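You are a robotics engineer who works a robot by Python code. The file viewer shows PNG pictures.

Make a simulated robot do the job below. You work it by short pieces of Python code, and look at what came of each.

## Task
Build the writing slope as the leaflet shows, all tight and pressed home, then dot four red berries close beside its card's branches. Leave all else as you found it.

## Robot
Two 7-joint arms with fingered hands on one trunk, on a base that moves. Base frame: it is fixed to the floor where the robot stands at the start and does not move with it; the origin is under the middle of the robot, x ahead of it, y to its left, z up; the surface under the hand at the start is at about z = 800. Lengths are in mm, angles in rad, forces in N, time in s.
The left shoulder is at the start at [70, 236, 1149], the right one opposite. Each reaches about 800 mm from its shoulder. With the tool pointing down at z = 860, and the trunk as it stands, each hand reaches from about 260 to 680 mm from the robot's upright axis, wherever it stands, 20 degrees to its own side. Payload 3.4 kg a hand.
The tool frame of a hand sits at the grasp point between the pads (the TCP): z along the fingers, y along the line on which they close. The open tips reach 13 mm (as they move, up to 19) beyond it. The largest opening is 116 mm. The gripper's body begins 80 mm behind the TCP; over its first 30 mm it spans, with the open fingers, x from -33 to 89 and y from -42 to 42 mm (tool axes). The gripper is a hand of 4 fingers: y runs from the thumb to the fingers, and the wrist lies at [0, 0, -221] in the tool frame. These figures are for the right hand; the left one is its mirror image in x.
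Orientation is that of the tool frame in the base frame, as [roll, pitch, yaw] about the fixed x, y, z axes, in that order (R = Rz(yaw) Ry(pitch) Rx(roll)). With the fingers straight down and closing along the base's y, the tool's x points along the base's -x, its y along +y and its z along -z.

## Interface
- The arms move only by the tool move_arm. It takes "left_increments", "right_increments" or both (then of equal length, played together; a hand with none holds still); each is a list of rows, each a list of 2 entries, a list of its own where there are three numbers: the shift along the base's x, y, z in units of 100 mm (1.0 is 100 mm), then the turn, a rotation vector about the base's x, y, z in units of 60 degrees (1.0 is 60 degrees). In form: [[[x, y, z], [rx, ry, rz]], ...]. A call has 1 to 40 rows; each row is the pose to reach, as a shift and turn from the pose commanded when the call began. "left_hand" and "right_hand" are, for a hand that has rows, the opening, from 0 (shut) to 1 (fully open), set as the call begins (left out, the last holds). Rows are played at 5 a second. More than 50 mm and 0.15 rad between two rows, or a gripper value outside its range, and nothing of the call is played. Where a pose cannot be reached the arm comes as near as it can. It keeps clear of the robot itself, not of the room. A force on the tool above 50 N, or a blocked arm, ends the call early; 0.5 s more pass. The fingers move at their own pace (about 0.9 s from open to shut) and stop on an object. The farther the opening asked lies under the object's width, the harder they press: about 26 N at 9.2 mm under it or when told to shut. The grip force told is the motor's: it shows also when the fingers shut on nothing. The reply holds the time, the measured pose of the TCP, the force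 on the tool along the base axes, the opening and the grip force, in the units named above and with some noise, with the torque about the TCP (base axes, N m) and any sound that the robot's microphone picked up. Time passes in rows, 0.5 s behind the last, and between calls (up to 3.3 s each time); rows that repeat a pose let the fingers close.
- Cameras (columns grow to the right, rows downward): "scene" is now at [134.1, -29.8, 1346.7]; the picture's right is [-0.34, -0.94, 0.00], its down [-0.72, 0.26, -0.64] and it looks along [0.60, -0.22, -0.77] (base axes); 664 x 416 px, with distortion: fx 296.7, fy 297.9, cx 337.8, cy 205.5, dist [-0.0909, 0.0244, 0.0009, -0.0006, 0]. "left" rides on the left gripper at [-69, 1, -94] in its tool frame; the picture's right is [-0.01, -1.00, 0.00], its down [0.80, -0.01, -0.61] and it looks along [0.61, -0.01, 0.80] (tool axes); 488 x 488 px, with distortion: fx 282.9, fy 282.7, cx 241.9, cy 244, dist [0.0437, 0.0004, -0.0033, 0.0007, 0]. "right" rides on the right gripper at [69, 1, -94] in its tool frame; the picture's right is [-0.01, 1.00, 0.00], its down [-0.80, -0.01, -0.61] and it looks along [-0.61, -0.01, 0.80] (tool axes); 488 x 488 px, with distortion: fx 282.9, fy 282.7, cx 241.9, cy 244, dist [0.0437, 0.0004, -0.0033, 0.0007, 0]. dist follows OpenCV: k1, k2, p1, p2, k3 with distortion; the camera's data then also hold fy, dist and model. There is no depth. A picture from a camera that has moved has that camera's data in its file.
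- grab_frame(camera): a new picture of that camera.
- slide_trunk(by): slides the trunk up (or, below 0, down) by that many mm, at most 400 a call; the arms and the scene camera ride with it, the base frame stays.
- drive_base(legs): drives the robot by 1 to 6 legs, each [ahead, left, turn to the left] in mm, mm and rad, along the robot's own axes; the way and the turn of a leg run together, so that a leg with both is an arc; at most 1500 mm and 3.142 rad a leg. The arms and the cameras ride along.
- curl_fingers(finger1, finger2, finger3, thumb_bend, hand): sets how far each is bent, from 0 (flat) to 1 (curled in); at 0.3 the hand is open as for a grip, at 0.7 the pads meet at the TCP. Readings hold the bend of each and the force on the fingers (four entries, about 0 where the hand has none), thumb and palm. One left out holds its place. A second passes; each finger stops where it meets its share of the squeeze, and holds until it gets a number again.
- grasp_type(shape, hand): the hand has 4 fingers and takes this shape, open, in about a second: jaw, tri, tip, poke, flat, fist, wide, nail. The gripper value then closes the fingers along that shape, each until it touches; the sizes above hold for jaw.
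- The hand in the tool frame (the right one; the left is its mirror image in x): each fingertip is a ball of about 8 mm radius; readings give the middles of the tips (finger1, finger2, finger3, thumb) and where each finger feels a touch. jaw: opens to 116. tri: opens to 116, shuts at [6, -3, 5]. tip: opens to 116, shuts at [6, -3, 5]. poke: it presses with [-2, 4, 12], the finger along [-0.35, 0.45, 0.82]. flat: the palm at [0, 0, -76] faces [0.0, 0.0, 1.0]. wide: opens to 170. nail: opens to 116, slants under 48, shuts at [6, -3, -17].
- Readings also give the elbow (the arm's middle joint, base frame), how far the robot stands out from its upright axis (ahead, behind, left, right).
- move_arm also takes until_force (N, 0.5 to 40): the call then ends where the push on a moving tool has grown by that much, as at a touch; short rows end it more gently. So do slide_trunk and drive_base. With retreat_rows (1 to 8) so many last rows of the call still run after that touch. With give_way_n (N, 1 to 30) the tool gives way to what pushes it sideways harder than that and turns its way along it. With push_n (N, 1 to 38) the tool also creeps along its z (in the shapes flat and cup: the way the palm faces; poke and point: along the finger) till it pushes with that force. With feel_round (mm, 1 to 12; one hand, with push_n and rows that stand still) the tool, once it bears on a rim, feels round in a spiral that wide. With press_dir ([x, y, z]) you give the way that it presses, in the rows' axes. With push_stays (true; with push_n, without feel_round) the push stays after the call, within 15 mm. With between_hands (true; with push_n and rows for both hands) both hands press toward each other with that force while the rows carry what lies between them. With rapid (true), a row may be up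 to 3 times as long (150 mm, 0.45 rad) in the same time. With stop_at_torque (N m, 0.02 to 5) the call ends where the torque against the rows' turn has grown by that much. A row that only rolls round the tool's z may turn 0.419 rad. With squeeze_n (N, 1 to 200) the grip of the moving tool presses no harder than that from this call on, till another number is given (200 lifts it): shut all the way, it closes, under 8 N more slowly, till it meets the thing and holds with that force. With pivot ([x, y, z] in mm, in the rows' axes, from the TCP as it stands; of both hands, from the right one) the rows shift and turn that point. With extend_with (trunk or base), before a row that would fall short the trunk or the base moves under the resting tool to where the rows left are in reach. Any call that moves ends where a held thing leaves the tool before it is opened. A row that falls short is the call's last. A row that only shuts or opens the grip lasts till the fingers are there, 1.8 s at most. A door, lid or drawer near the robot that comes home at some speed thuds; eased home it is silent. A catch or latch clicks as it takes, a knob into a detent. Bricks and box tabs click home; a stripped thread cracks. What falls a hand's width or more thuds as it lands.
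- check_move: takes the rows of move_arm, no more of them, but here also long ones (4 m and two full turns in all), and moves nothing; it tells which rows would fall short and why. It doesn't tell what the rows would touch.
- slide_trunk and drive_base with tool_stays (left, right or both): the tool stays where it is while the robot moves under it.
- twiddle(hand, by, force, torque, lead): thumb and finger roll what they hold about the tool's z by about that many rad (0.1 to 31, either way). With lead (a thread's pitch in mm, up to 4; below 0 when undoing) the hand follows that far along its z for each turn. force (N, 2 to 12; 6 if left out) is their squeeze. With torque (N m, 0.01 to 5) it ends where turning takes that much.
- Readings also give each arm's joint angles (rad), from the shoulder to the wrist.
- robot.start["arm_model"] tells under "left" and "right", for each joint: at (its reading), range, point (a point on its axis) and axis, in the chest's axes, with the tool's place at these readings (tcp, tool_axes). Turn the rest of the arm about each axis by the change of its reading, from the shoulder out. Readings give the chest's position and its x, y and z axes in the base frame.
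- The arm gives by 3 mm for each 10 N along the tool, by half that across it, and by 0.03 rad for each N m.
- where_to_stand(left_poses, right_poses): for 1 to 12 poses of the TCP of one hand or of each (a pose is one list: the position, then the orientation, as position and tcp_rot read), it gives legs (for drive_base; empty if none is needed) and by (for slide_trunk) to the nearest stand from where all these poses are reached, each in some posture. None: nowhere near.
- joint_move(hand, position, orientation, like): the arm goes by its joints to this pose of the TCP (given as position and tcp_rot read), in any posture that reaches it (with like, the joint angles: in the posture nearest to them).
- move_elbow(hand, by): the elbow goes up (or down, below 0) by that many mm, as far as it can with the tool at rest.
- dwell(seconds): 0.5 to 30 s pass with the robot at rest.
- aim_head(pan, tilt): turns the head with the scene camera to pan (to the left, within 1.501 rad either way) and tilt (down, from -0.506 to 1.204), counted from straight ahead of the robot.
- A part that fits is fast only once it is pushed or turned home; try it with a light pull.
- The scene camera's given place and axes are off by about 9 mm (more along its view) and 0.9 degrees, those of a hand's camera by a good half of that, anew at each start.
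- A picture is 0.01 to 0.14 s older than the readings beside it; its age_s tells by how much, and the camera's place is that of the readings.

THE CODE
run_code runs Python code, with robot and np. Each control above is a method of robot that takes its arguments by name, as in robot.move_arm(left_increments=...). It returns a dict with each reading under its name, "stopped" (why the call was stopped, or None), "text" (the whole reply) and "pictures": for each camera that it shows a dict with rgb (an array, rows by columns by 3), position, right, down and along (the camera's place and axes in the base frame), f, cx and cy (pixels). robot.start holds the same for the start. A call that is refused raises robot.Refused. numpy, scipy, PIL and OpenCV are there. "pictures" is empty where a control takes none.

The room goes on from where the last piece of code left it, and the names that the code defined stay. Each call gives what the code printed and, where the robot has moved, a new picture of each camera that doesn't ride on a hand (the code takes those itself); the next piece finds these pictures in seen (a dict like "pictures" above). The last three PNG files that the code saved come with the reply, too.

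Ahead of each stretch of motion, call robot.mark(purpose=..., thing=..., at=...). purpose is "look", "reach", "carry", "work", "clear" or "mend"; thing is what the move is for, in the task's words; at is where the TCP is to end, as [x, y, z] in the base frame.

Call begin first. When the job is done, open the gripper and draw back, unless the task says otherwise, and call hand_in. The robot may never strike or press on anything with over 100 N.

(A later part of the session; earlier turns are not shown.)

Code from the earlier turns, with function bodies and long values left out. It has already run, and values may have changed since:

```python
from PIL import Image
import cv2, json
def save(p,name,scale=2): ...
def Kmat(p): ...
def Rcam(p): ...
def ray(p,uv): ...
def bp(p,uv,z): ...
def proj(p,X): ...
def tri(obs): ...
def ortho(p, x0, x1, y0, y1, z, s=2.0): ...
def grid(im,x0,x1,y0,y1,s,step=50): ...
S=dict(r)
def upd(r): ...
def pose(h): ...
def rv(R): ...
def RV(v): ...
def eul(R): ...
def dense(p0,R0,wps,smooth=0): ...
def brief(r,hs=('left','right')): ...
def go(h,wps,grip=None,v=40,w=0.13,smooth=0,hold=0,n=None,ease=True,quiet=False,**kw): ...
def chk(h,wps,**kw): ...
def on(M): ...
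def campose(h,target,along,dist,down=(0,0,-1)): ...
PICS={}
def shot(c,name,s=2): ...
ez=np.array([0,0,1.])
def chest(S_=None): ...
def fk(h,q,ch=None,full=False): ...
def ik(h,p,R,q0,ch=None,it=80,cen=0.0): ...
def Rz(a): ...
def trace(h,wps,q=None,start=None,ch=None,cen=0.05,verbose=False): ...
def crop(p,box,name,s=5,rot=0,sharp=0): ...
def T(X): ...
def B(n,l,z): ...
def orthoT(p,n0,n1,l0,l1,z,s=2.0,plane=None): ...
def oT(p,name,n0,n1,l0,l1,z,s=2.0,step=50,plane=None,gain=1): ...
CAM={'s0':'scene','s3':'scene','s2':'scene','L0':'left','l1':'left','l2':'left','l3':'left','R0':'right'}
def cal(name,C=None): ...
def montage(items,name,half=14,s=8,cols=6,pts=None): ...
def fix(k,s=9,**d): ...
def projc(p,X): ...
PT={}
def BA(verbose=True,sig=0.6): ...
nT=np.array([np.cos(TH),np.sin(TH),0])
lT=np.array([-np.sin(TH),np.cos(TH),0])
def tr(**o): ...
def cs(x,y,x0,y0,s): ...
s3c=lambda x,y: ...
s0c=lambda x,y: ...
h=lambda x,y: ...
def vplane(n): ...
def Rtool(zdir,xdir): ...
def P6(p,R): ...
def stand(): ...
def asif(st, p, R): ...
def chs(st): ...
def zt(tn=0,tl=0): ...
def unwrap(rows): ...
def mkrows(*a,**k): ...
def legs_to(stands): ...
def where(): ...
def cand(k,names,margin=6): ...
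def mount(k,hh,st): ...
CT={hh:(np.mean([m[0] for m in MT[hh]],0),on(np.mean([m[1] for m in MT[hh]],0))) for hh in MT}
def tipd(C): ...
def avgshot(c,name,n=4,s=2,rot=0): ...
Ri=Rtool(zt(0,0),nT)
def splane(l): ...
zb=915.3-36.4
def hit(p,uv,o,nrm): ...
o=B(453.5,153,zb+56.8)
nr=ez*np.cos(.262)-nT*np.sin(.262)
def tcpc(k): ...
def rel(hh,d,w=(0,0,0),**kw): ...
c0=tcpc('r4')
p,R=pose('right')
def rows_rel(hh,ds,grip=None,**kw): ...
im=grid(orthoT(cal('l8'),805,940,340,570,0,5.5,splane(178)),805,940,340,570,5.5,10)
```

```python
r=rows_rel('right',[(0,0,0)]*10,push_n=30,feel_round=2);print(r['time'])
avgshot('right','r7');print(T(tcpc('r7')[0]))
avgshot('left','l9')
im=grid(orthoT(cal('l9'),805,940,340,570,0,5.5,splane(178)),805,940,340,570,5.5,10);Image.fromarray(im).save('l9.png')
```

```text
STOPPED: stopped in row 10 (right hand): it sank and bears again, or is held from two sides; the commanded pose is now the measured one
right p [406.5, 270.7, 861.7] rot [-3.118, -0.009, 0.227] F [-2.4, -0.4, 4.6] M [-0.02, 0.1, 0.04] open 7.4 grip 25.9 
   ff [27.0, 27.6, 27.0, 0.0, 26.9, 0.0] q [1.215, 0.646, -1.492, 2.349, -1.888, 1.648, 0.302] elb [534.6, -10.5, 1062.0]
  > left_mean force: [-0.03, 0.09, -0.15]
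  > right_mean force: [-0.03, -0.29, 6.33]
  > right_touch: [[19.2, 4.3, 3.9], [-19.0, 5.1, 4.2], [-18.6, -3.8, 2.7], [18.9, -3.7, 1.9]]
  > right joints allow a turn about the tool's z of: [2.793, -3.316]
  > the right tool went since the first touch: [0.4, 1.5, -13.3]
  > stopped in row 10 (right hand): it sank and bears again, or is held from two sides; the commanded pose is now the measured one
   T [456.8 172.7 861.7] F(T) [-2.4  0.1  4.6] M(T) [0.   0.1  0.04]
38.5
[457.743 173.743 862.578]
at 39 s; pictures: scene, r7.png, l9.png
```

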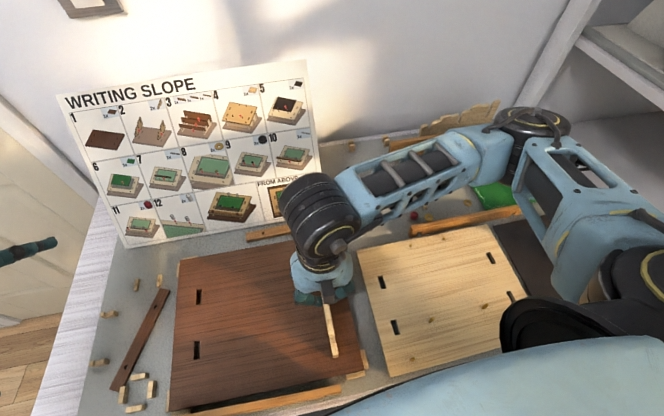

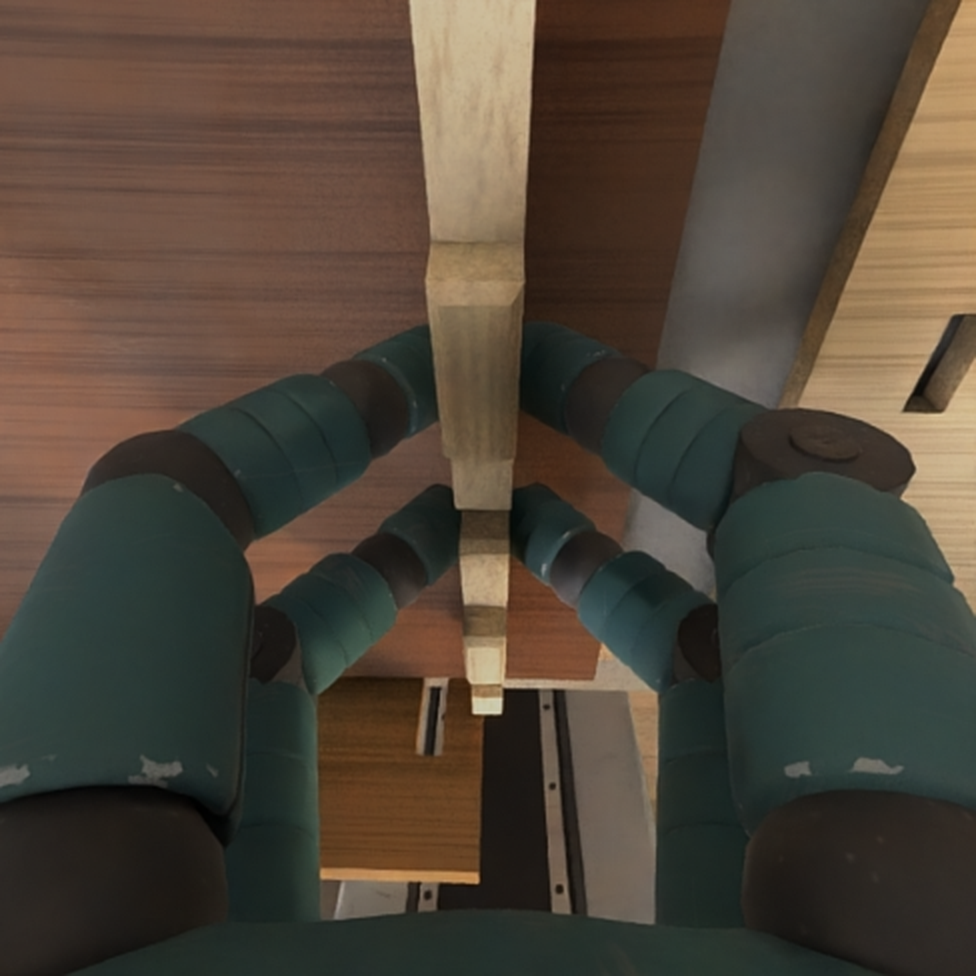

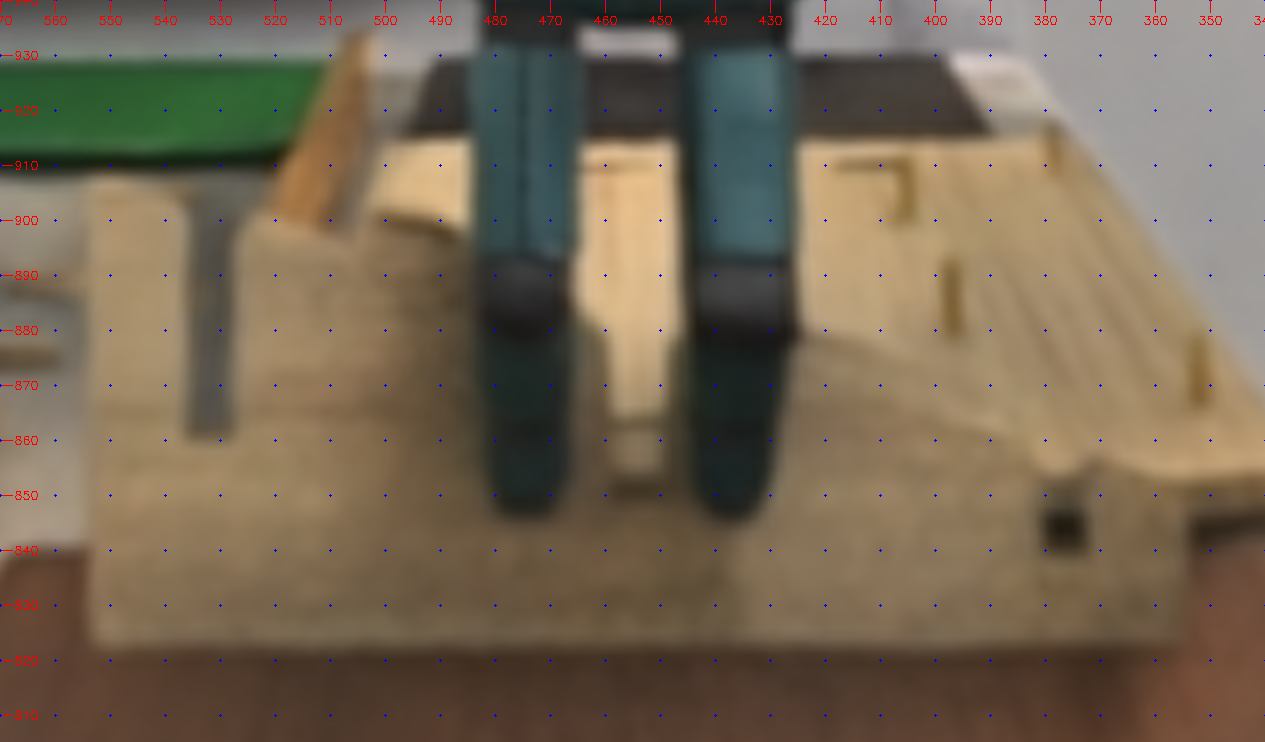

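```python
r=rows_rel('right',[(0,0,1.5),(0,0,3)]+[(0,0,3)]*3)
avgshot('left','l10')
im=grid(orthoT(cal('l10'),805,940,340,570,0,5.5,splane(178)),805,940,340,570,5.5,10);Image.fromarray(im).save('l10.png')
```

```text
right p [405.8, 271.3, 863.9] rot [-3.115, -0.009, 0.229] F [-2.3, -1.1, -1.3] M [-0.01, 0.1, 0.04] open 7.4 grip 25.5 
   ff [25.8, 26.7, 26.3, 0.0, 26.2, 0.1] q [1.216, 0.644, -1.491, 2.349, -1.885, 1.649, 0.304] elb [532.9, -10.8, 1063.7]
  > left_mean force: [0.11, -0.09, 0.36]
  > right_mean force: [-2.08, -0.48, -2.18]
  > right_touch: [[19.5, 5.1, 3.5], [-18.1, 4.3, 4.6], [-18.6, -4.3, 3.5], [18.9, -3.4, 2.2]]
  > right joints allow a turn about the tool's z of: [2.793, -3.316]
   T [456.3 173.5 863.9] F(T) [-2.5 -0.6 -1.3] M(T) [0.01 0.1  0.04]
at 40 s; pictures: scene, l10.png
```

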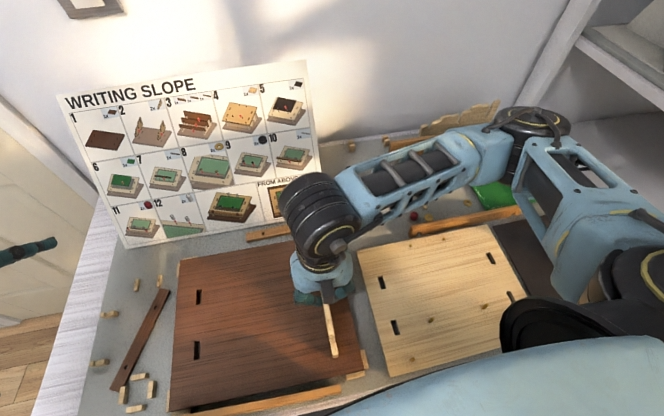

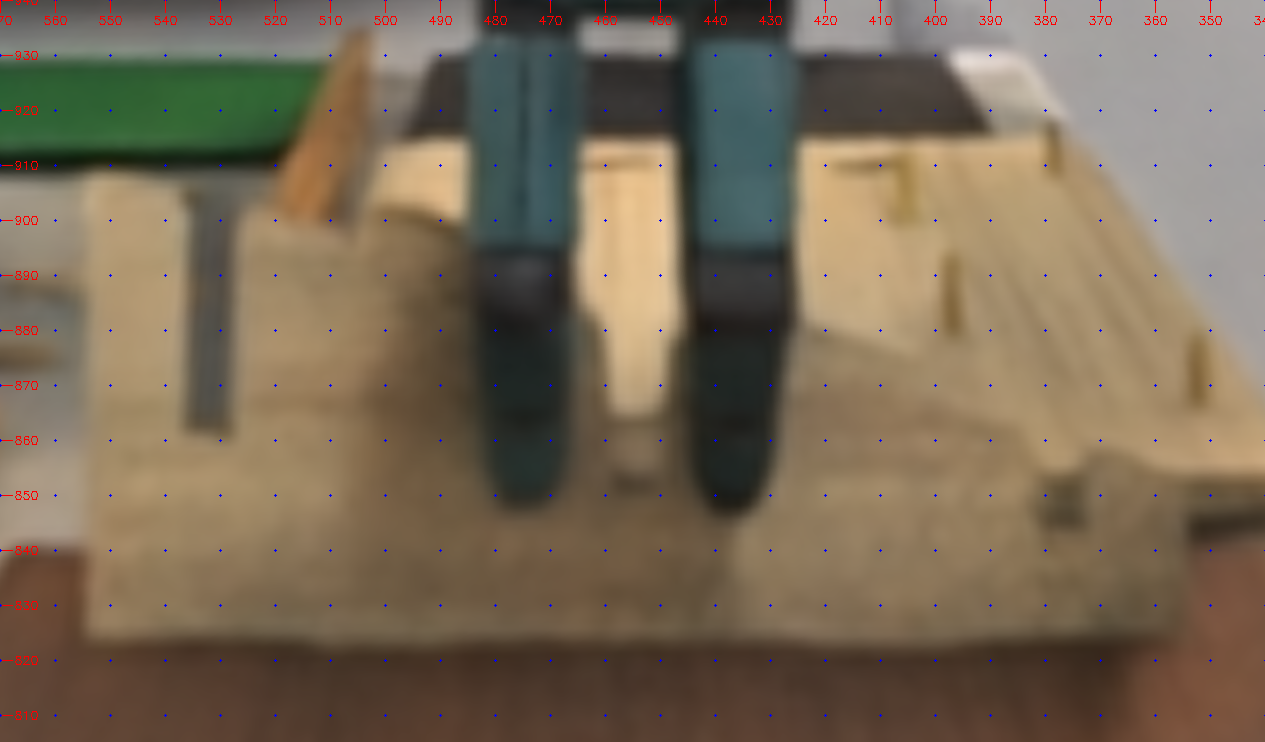

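```python
def gray(k): return cv2.cvtColor(PICS[k]['rgb'].astype('float32'),cv2.COLOR_RGB2GRAY)
def shift(k1,k2,box):
    a=gray(k1);b=gray(k2);x0,y0,x1,y1=box
    W=np.array([[1,0,x0],[0,1,y0]],'float32')
    try:
        cc,W=cv2.findTransformECC(a[y0:y1,x0:x1].copy(),b,W,cv2.MOTION_TRANSLATION,(3,100,1e-5),None,1)
        return (W[:,2]-[x0,y0]).round(2),round(cc,3)
    except Exception as e:return None
for nm,box in dict(base_far_right=(292,312,305,328),base_far_left=(160,312,176,327),base_near_slots=(178,230,290,245),jig=(125,145,175,195),panel_notch=(272,335,300,360),panel_bot=(270,312,296,326)).items():
    print(nm,[shift('l9',k,box) for k in ['l10','l8','l6']])
a=np.vstack([PICS[k]['rgb'][300:380,150:320] for k in ['l8','l9','l10']]).astype('uint8')
Image.fromarray(a).resize((170*6,240*6),Image.BICUBIC).save('c1.png')
```

```text
base_far_right [(array([ 0.17, -0.3 ]), 0.997), (array([ 0.12, -0.13]), 0.997), (array([0.02, 0.02]), 0.995)]
base_far_left [(array([ 0.18, -0.01]), 0.995), (array([-0.08, -0.03]), 0.997), (array([-0.19,  0.11]), 0.98)]
base_near_slots [(array([ 0.17, -0.42]), 0.994), (array([-0.08, -0.09]), 0.997), (array([ 0.03, -0.3 ]), 0.994)]
jig [(array([ 0.37, -0.49]), 0.987), (array([-0.1 , -0.21]), 0.995), (array([ 0.2 , -0.29]), 0.994)]
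panel_notch [(array([ 0.19, -0.33]), 0.985), (array([-0.12,  3.92]), 0.852), None]
panel_bot [(array([0.56, 0.33]), 0.974), (array([0.28, 1.01]), 0.549), (array([5.73, 6.09]), 0.425)]
at 40 s; pictures: c1.png
```

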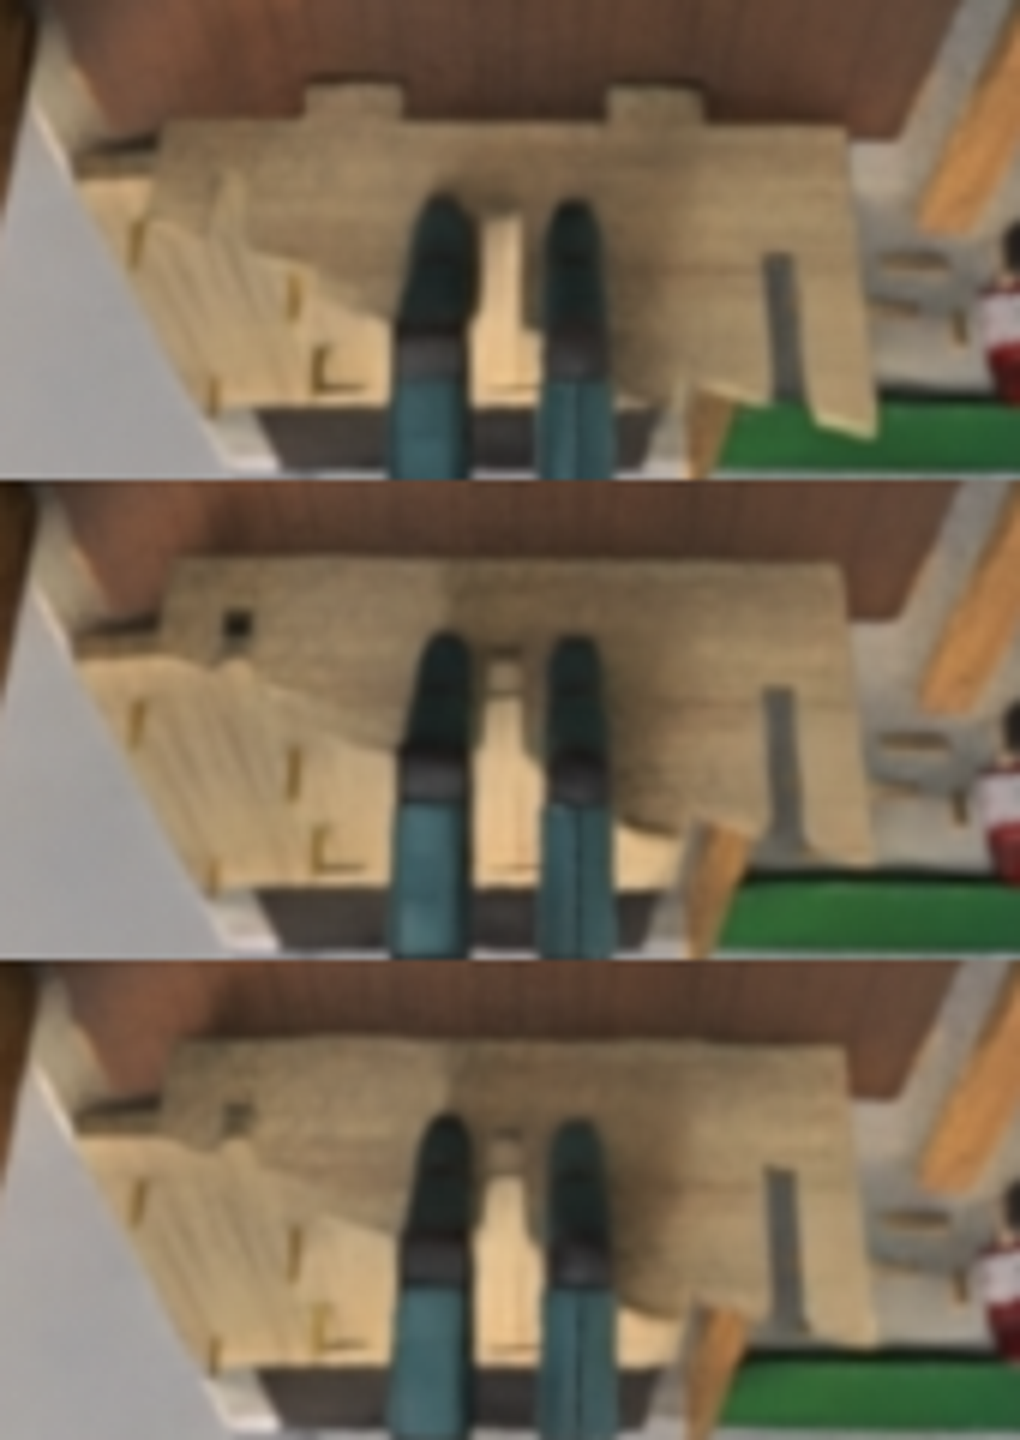

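```python
r=rows_rel('right',[(-0.3,0,1.3),(-0.4,0,2.5)]+[(-0.4,0,2.5)]*3)
avgshot('left','l11')
for nm,box in dict(base_far_right=(292,312,305,328),base_far_left=(160,312,176,327),base_near_slots=(178,230,290,245),jig=(125,145,175,195),panel_notch=(272,335,300,360),panel_bot=(270,312,296,326)).items():
    print(nm,[shift('l9',k,box) for k in ['l11']])
a=np.vstack([PICS[k]['rgb'][300:380,150:320] for k in ['l9','l11']]).astype('uint8')
Image.fromarray(a).resize((170*7,160*7),Image.BICUBIC).save('l11.png')
```

```text
right p [406.3, 270.8, 865.2] rot [-3.115, -0.009, 0.227] F [-2.8, -1.1, -1.2] M [-0.03, 0.13, 0.03] open 7.3 grip 26.1 
   ff [25.8, 26.9, 26.3, 0.0, 26.3, 0.1] q [1.22, 0.644, -1.484, 2.351, -1.876, 1.655, 0.305] elb [536.9, -11.1, 1064.4]
  > left_mean force: [0.07, 0.1, 0.17]
  > right_mean force: [-2.0, -0.59, -1.53]
  > right_touch: [[19.2, 5.0, 4.1], [-19.0, 5.5, 3.9], [-18.8, -4.4, 3.4], [18.6, -4.6, 3.2]]
  > right joints allow a turn about the tool's z of: [2.793, -3.316]
   T [456.6 172.9 865.2] F(T) [-3.  -0.4 -1.2] M(T) [-0.    0.13  0.03]
base_far_right [(array([ 0.29, -0.3 ]), 0.997)]
base_far_left [(array([ 0.29, -0.25]), 0.99)]
base_near_slots [(array([ 0.2 , -0.38]), 0.993)]
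jig [(array([ 0.35, -0.46]), 0.989)]
panel_notch [(array([0.29, 0.46]), 0.968)]
panel_bot [(array([0.55, 1.3 ]), 0.9)]
at 41 s; pictures: scene, l11.png
```

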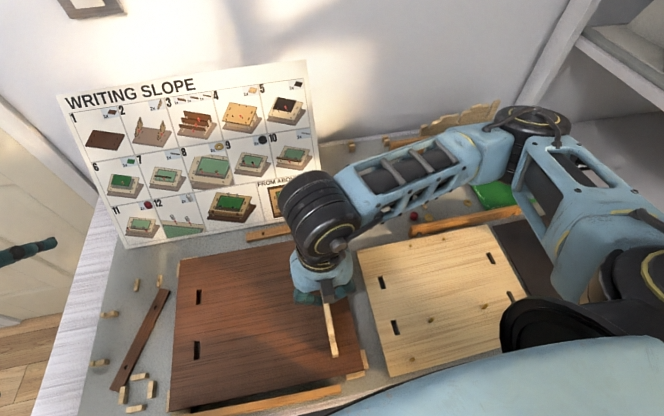

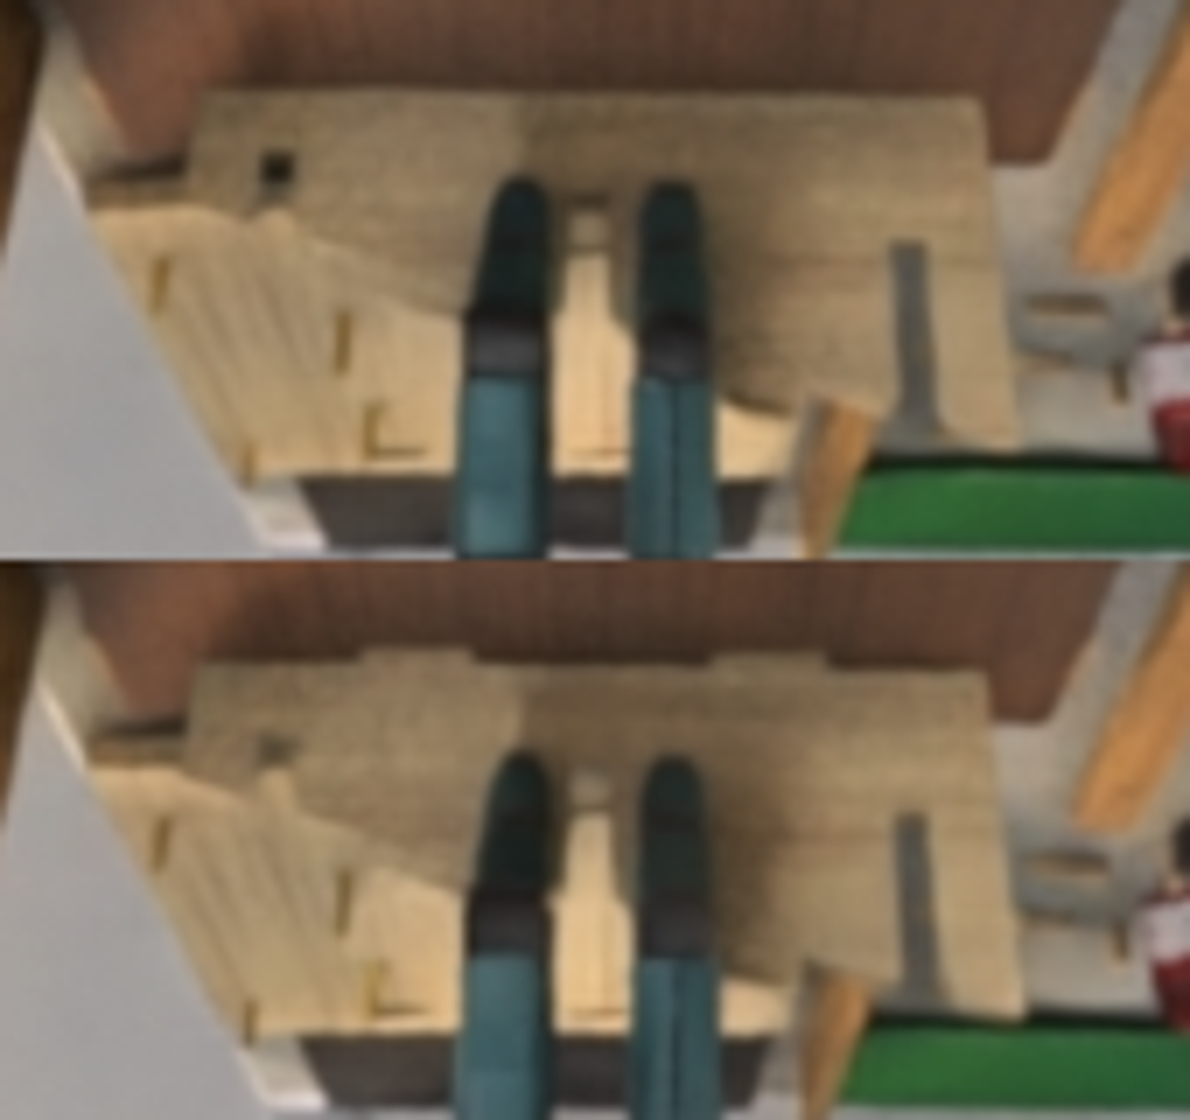

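```python
robot.mark(purpose="mend",thing="side panel",at=list(map(float,B(456,173,862))))
up=[(-0.3,0.3,4,-0.007,0.003,0),(-0.5,0.6,9,-0.015,0.006,0),(-0.6,0.8,13,-0.02,0.007,0)]
dn=[(-0.6,0.8,z,-0.02,0.007,0) for z in range(11,-12,-2)]
r=rows_rel('right',up+dn,until_force=6)
avgshot('left','l12')
im=grid(orthoT(cal('l12'),805,940,340,570,0,5.5,splane(178)),805,940,340,570,5.5,10);Image.fromarray(im).save('l12.png')
```

```text
STOPPED: stopped in row 14 (right hand): the force on the tool changed by as much as was asked; the commanded pose now lies on the row's line, as far along as the tool got
right p [405.9, 271.3, 862.7] rot [-3.135, -0.004, 0.228] F [-1.3, -1.2, 2.1] M [-0.02, 0.02, 0.0] open 7.3 grip 25.4 
   ff [26.6, 26.3, 25.8, 0.0, 26.6, 0.1] q [1.216, 0.628, -1.494, 2.334, -1.878, 1.663, 0.307] elb [536.2, -9.4, 1062.3]
  > right_touch: [[18.9, 4.9, 4.1], [-19.6, 4.5, 4.2], [-18.7, -4.4, 3.3], [19.5, -3.9, 3.0]]
  > right joints allow a turn about the tool's z of: [2.793, -3.316]
  > stopped in row 14 (right hand): the force on the tool changed by as much as was asked; the commanded pose now lies on the row's line, as far along as the tool got
   T [456.4 173.4 862.7] F(T) [-1.5 -0.9  2.1] M(T) [-0.02  0.02  0.  ]
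at 44 s; pictures: scene, l12.png
```

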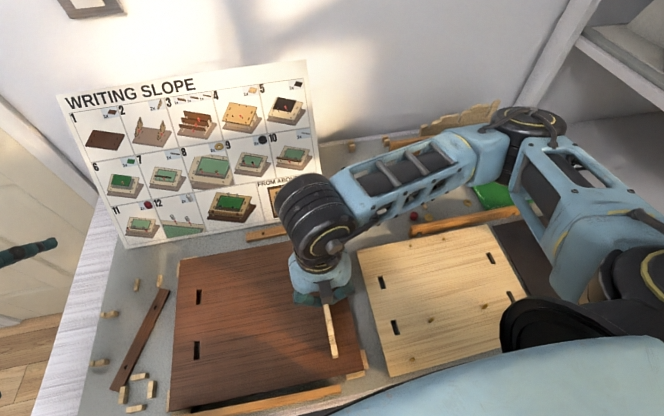

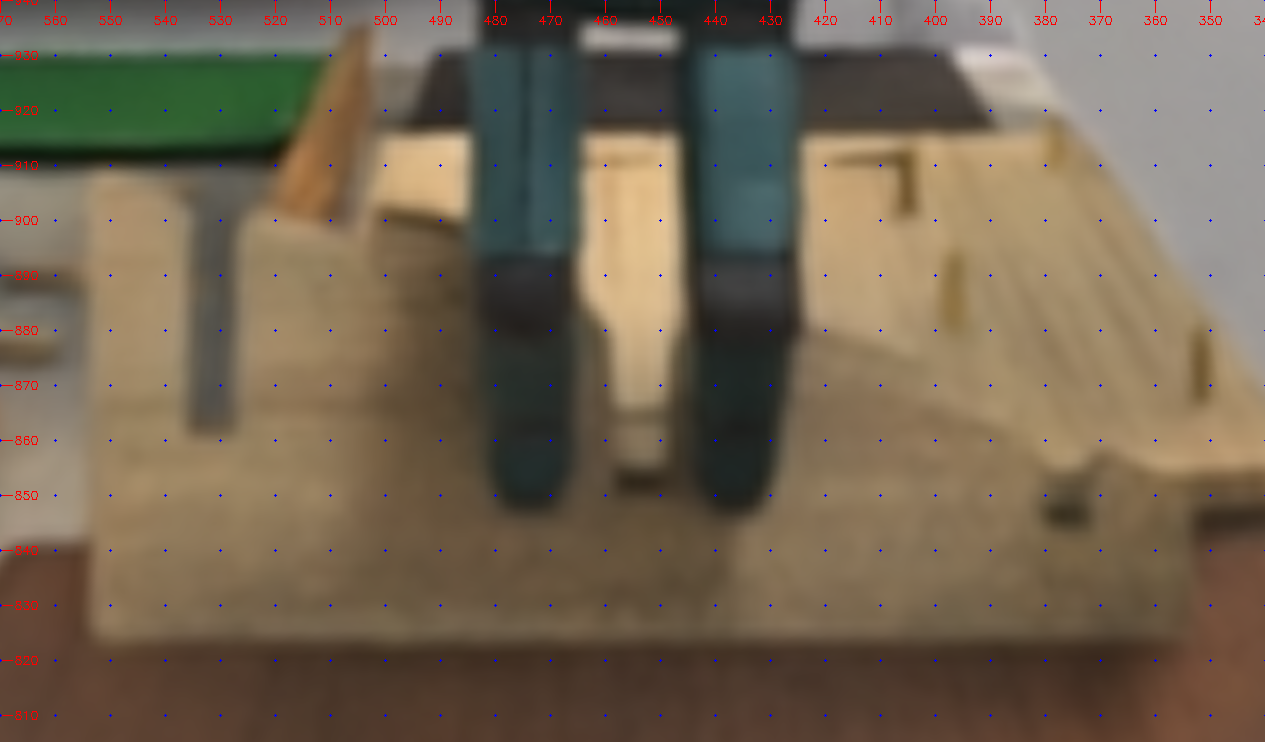

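```python
robot.mark(purpose="work",thing="side panel",at=list(map(float,B(456,173,862))))
r=rows_rel('right',[(-0.3,-0.3,0)]*8,push_n=36);print(r['time'])
r=rows_rel('right',[(0,0,2),(0,0,4),(0,0,6)]+[(0,0,6)]*3)
avgshot('left','l13')
im=grid(orthoT(cal('l13'),805,940,340,570,0,5.5,splane(178)),805,940,340,570,5.5,10);Image.fromarray(im).save('l13.png')
```

```text
right p [405.5, 271.7, 860.5] rot [-3.13, -0.009, 0.229] F [0.6, -2.5, 34.6] M [-0.09, 0.05, 0.0] open 7.5 grip 26.2 
   ff [30.4, 30.5, 28.9, 0.1, 29.1, 0.0] q [1.213, 0.63, -1.497, 2.33, -1.887, 1.658, 0.3] elb [534.5, -6.8, 1061.6]
  > left_mean force: [0.01, 0.01, -0.16]
  > right_mean force: [0.24, -2.62, 31.08]
  > right_touch: [[18.3, 4.8, 3.6], [-19.3, 5.0, 4.0], [-19.1, -3.8, 3.0], [19.0, -4.1, 3.1]]
  > right joints allow a turn about the tool's z of: [2.793, -3.316]
   T [456.1 173.9 860.5] F(T) [ 0.  -2.6 34.6] M(T) [-0.08  0.07  0.  ]
46.0
right p [405.4, 271.7, 861.0] rot [-3.132, -0.007, 0.227] F [0.8, -1.7, 15.1] M [-0.07, 0.01, 0.03] open 7.7 grip 26.2 
   ff [28.7, 28.7, 27.5, 0.1, 28.0, 0.0] q [1.215, 0.627, -1.496, 2.334, -1.883, 1.662, 0.305] elb [535.6, -7.3, 1059.2]
  > left_mean force: [0.09, -0.19, 0.13]
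  > right_mean force: [0.16, -2.07, 16.53]
  > right_touch: [[18.9, 4.9, 3.9], [-19.1, 5.6, 4.6], [-19.4, -4.1, 3.3], [18.8, -3.7, 3.2]]
  > right joints allow a turn about the tool's z of: [2.793, -3.316]
   T [456.  173.9 861. ] F(T) [ 0.4 -1.8 15.1] M(T) [-0.07  0.03  0.03]
at 47 s; pictures: scene, l13.png
```

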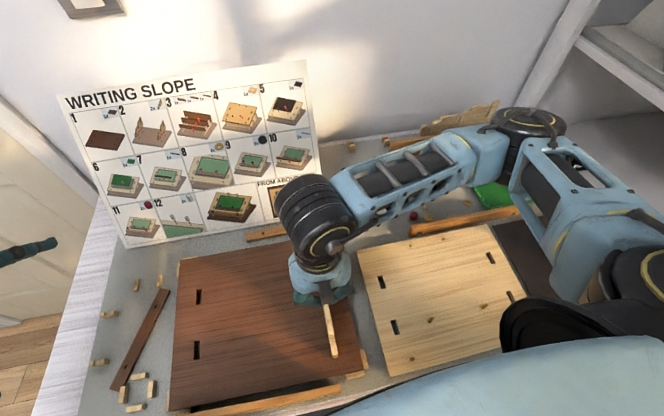

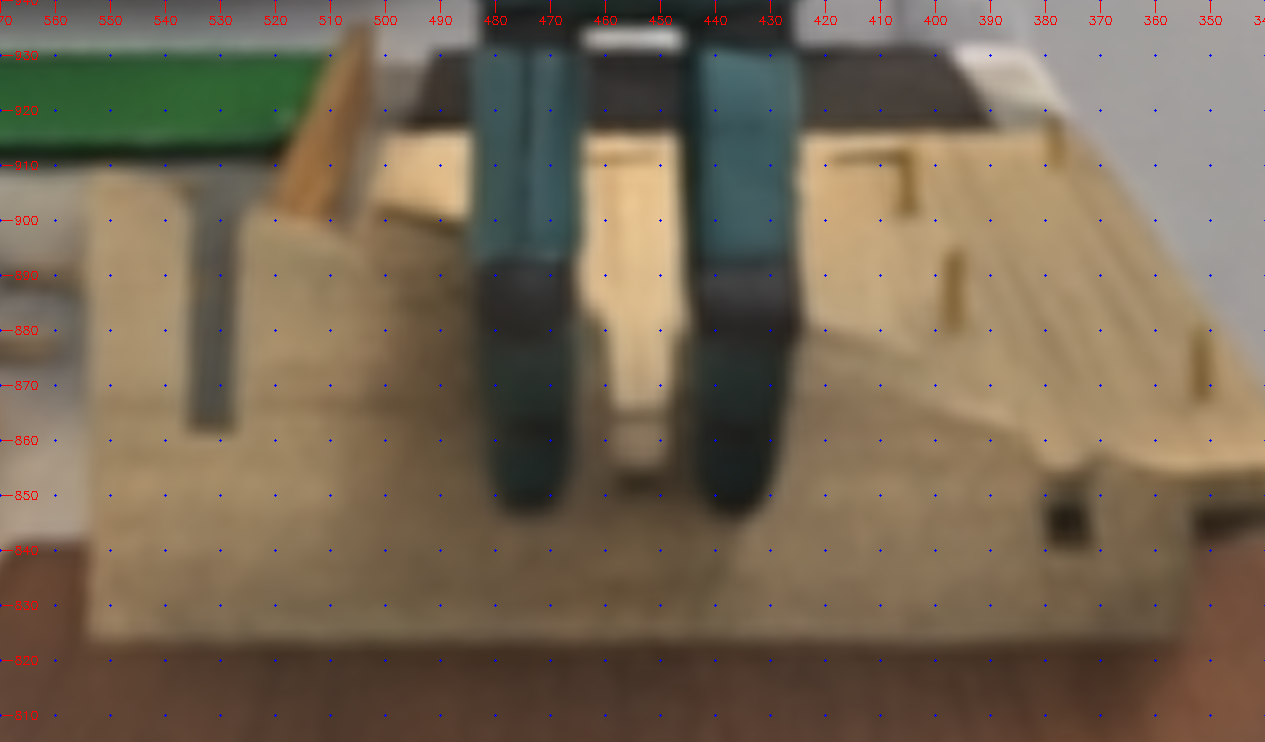

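```python
r=rows_rel('right',[(0,-0.3,3),(0,-0.4,6),(0,-0.4,8.3)]+[(0,-0.4,8.3)]*3)
avgshot('left','l14')
a=np.vstack([PICS[k]['rgb'][300:380,150:320] for k in ['l13','l14']]).astype('uint8')
Image.fromarray(a).resize((170*7,160*7),Image.BICUBIC).save('l14.png')
```

```text
right p [406.1, 270.6, 863.5] rot [-3.133, -0.003, 0.227] F [0.1, -0.2, -0.2] M [-0.04, 0.02, 0.02] open 7.6 grip 26.6 
   ff [26.5, 25.8, 25.8, 0.0, 26.6, 0.0] q [1.218, 0.634, -1.489, 2.34, -1.874, 1.665, 0.305] elb [536.0, -8.7, 1063.3]
  > left_mean force: [0.05, -0.08, 0.12]
  > right_mean force: [-0.14, -0.12, -0.77]
  > right_touch: [[19.7, 5.1, 3.9], [-19.4, 5.5, 3.9], [-18.9, -4.3, 2.7], [19.2, -3.8, 3.2]]
  > right joints allow a turn about the tool's z of: [2.793, -3.316]
   T [456.4 172.7 863.5] F(T) [ 0.1 -0.2 -0.2] M(T) [-0.03  0.03  0.02]
at 49 s; pictures: scene, l14.png
```

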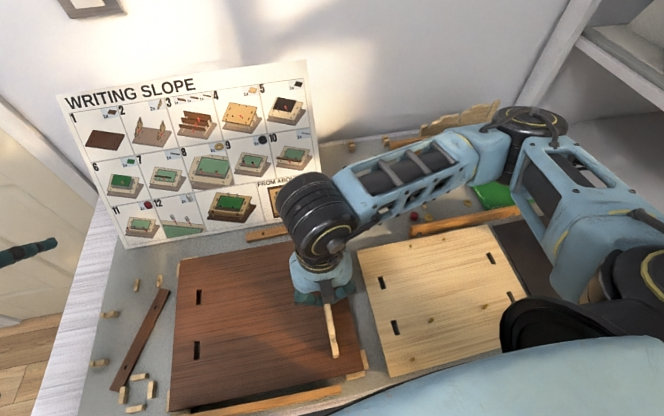

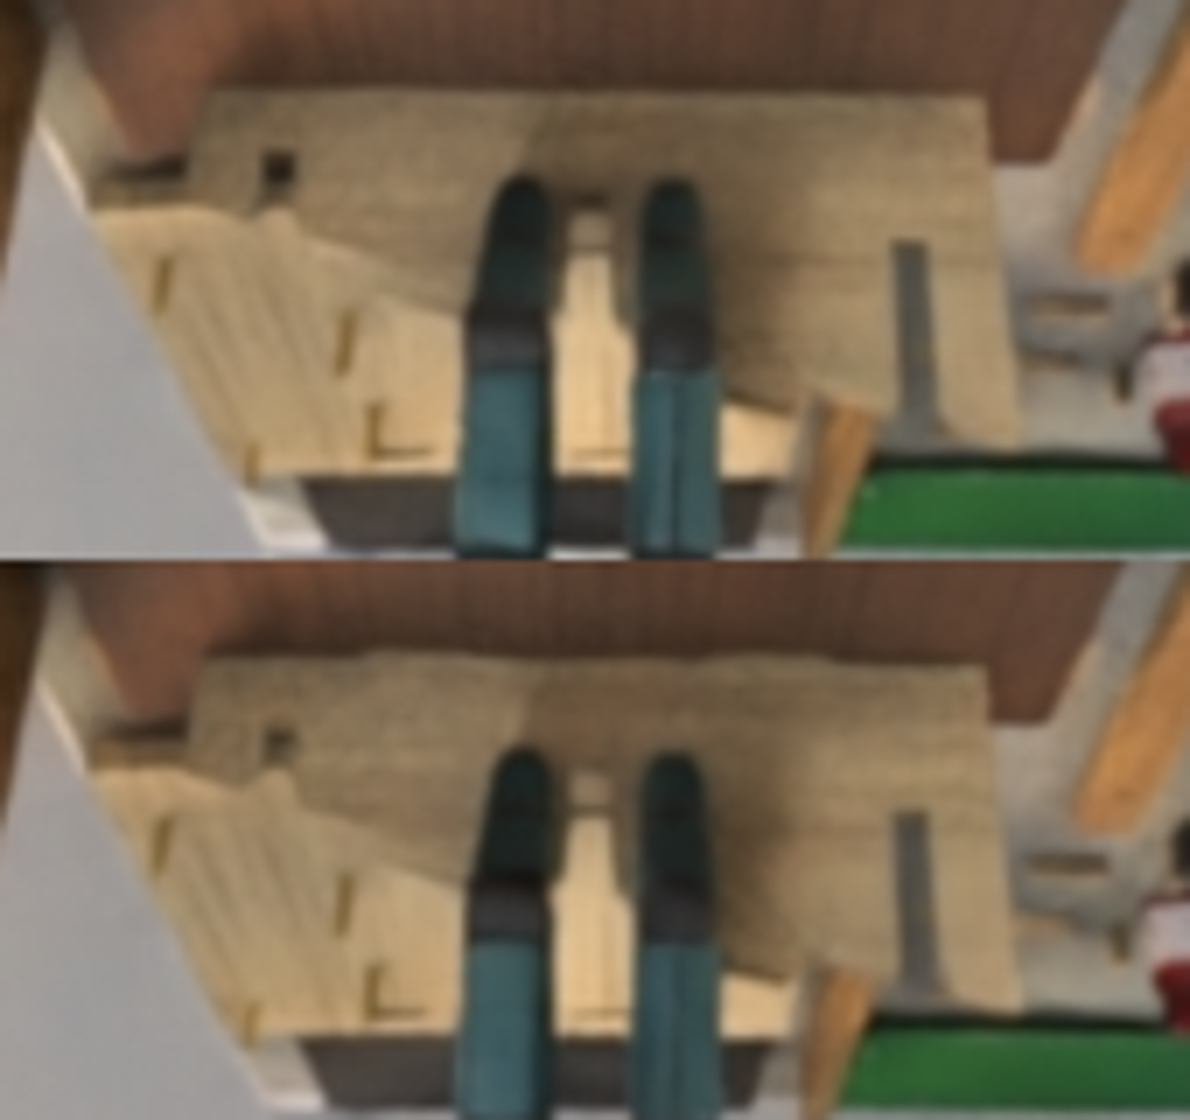

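```python
r=rows_rel('right',[(0,0,-2),(0,0,-4)])
robot.mark(purpose="reach",thing="side panel",at=list(map(float,B(812,-242,864))))
p0,R0_=pose('right')
Rg=Rtool(zt(0.15),-lT)
wp=[(p0+ez*75,Ri),(B(640,-70,965),RV(rv(Rg@Ri.T)*0.7)@Ri),(B(800,-235,950),Rg),(B(810,-242,930),Rg)]
rows=[[[0,0,0],[0,0,0]]]+mkrows(p0,R0_,wp,smooth=40,w=0.13);rows+=[rows[-1]]
c=robot.check_move(right_increments=rows);print(c['text'])
if 'every row' in c['text']:
    r=upd(robot.move_arm(right_increments=rows,right_hand=0.22));brief(r,('right',));where()
    avgshot('right','r8');print(T(tcpc('r8')[0]))
    oT(cal('r8'),'o1.png',740,860,-340,-130,882,6,10);
```

```text
right p [406.2, 271.1, 862.1] rot [-3.133, -0.005, 0.227] F [-2.6, 0.2, 7.7] M [-0.03, 0.01, 0.01] open 7.6 grip 26.1 
   ff [27.1, 26.5, 26.4, 0.1, 27.4, 0.0] q [1.215, 0.634, -1.494, 2.335, -1.881, 1.662, 0.302] elb [532.8, -10.7, 1063.0]
  > right_touch: [[18.9, 5.0, 4.4], [-18.7, 5.3, 3.8], [-19.0, -4.0, 2.5], [19.1, -3.8, 3.3]]
  > right joints allow a turn about the tool's z of: [2.793, -3.316]
   T [456.6 173.2 862.1] F(T) [-2.5  0.8  7.7] M(T) [-0.03  0.02  0.01]
every row is in reach
right fingertips at the last pose, as now bent (base frame): [[839.0, -75.0, 921.0], [830.0, -38.0, 921.0], [847.0, -34.0, 925.0], [856.0, -71.0, 925.0]]
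right p [842.5, -54.7, 927.7] rot [-2.995, 0.001, -1.345] F [0.4, 0.3, 1.1] M [0.0, 0.03, 0.03] open 26.0 grip 0.0 
   ff [0.0, 0.0, 0.1, 0.0, 0.0, 0.0] q [1.33, 1.049, -1.122, 0.923, -1.815, 1.538, 0.033] elb [509.0, -111.3, 1120.5]
  > right joints allow a turn about the tool's z of: [2.967, -2.967]
stand [155.7 182.1] 0.197 chest z 1144.0
left T [460.8 562.8 964.5] elbow [ 165.  701. 1145.]
right T [ 808.8 -242.1  927.7] elbow [ 471. -223. 1120.]
[ 810.608 -241.613  927.421]
at 56 s; pictures: scene, r8.png, o1.png
```

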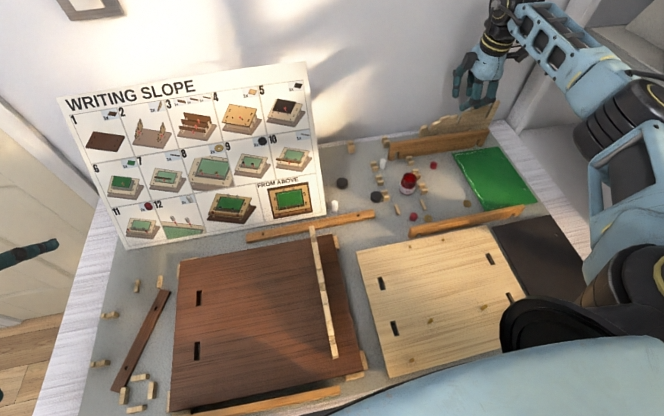

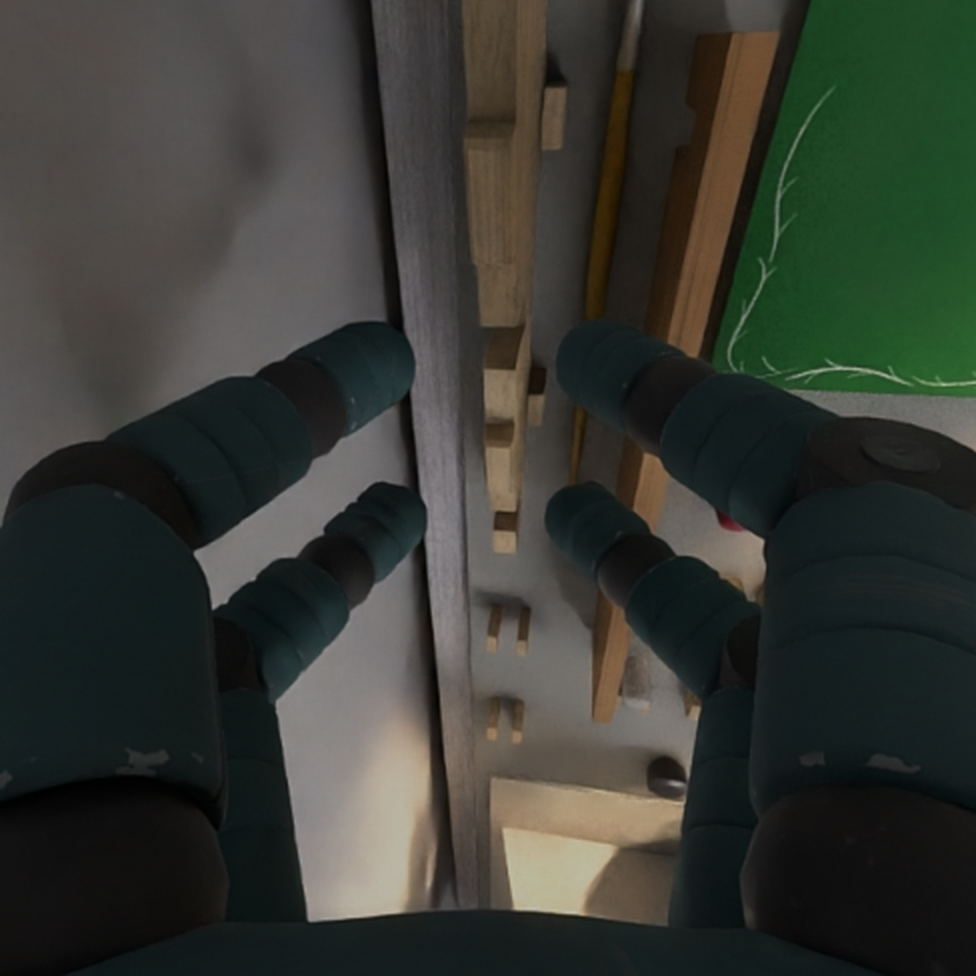

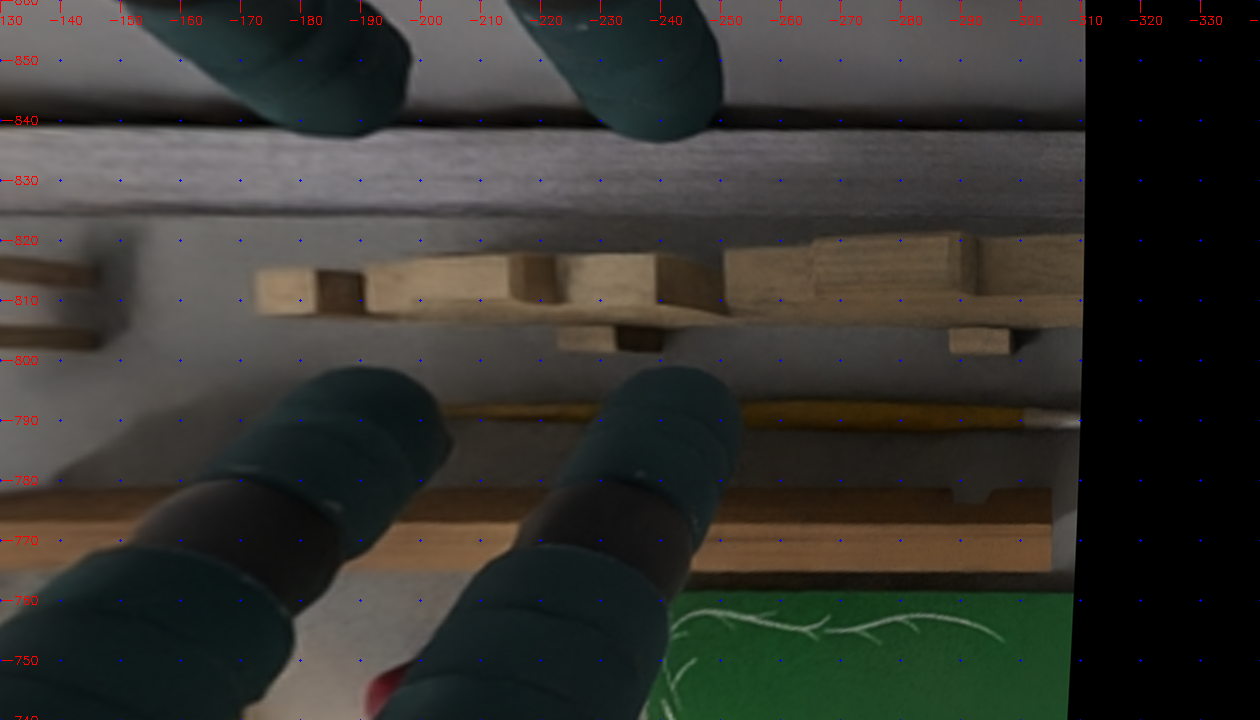

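```python
rel('right',(2.5,-2.2,-60.5),v=22,grip=0.17,hold=0,quiet=True)
r=rows_rel('right',[(0,0,0)]*2,grip=0,squeeze_n=12);print(S['right_fingertips'])
avgshot('right','r9')
if 3<S['right_opening']<10:
    robot.mark(purpose="carry",thing="side panel",at=list(map(float,B(454,393,868))))
    p0=pose('right')[0]
    wp=[(p0+ez*30,Rg),(p0+ez*95-nT*10,Rg),(B(600,-80,985),RV(rv(Ri@Rg.T)*0.6)@Rg),(B(465,150,990),Ri),(B(455,290,985),Ri),(B(454,368,915),Ri)]
    c=chk('right',wp,smooth=40,v=38,w=0.12)
    if 'every row' in c['text']:
        r=go('right',wp,smooth=40,v=38,w=0.12,hold=2,grip=0,squeeze_n=26);where()
        avgshot('right','r10');print(T(tcpc('r10')[0]))
        avgshot('left','l15')
```

```text
right p [846.0, -55.3, 866.4] rot [-2.995, 0.001, -1.345] F [-0.7, 0.4, 0.1] M [-0.02, 0.03, 0.01] open 6.3 grip 12.1 
   ff [10.1, 11.5, 11.0, 0.1, 9.9, 0.1] q [1.22, 1.011, -1.136, 0.855, -1.798, 1.401, 0.007] elb [510.2, -107.8, 1097.8]
  > left_mean force: [-0.06, 0.04, 0.15]
  > right_mean force: [-0.2, -0.03, 0.1]
  > right_touch: [[18.7, 6.5, 5.5], [-19.0, 5.9, 5.0], [-19.3, -3.9, 3.9], [18.4, -4.2, 3.3]]
  > right joints allow a turn about the tool's z of: [2.967, -2.967]
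   T [ 812.1 -243.5  866.4] F(T) [-0.6  0.5  0.1] M(T) [-0.01  0.03  0.01]
[[18.8, 10.9, 3.9], [-18.1, 11.1, 4.1], [-18.9, -9.0, 4.2], [19.6, -8.4, 4.0]]
25 rows: every row is in reach
right fingertips at the last pose, as now bent (base frame): [[381.0, 453.0, 911.0], [344.0, 445.0, 911.0], [340.0, 464.0, 911.0], [377.0, 473.0, 911.0]]
right p [361.4, 460.8, 914.6] rot [-3.138, 0.0, 0.224] F [-0.2, -0.5, -0.5] M [-0.01, 0.05, 0.0] open 7.0 grip 26.0 
   ff [23.4, 23.6, 23.7, 0.0, 23.3, 0.0] q [1.543, -0.087, -1.559, 1.623, -1.6, 1.583, 0.342] elb [496.5, 185.9, 1133.5]
  > left_mean force: [-0.02, -0.02, -0.16]
  > right_mean force: [0.1, 0.47, -0.89]
  > right_touch: [[19.3, 5.0, 3.4], [-19.1, 5.4, 4.1], [-19.2, -4.0, 4.2], [19.3, -3.8, 3.1]]
  > right joints allow a turn about the tool's z of: [2.618, -3.316]
stand [155.7 182.1] 0.197 chest z 1139.7
left T [461.2 563.9 964.1] elbow [ 170.  698. 1135.]
right T [455.5 368.1 914.6] elbow [ 526.   70. 1134.]
[454.939 370.016 914.457]
at 65 s; pictures: scene, r9.png, r10.png, l15.png
```

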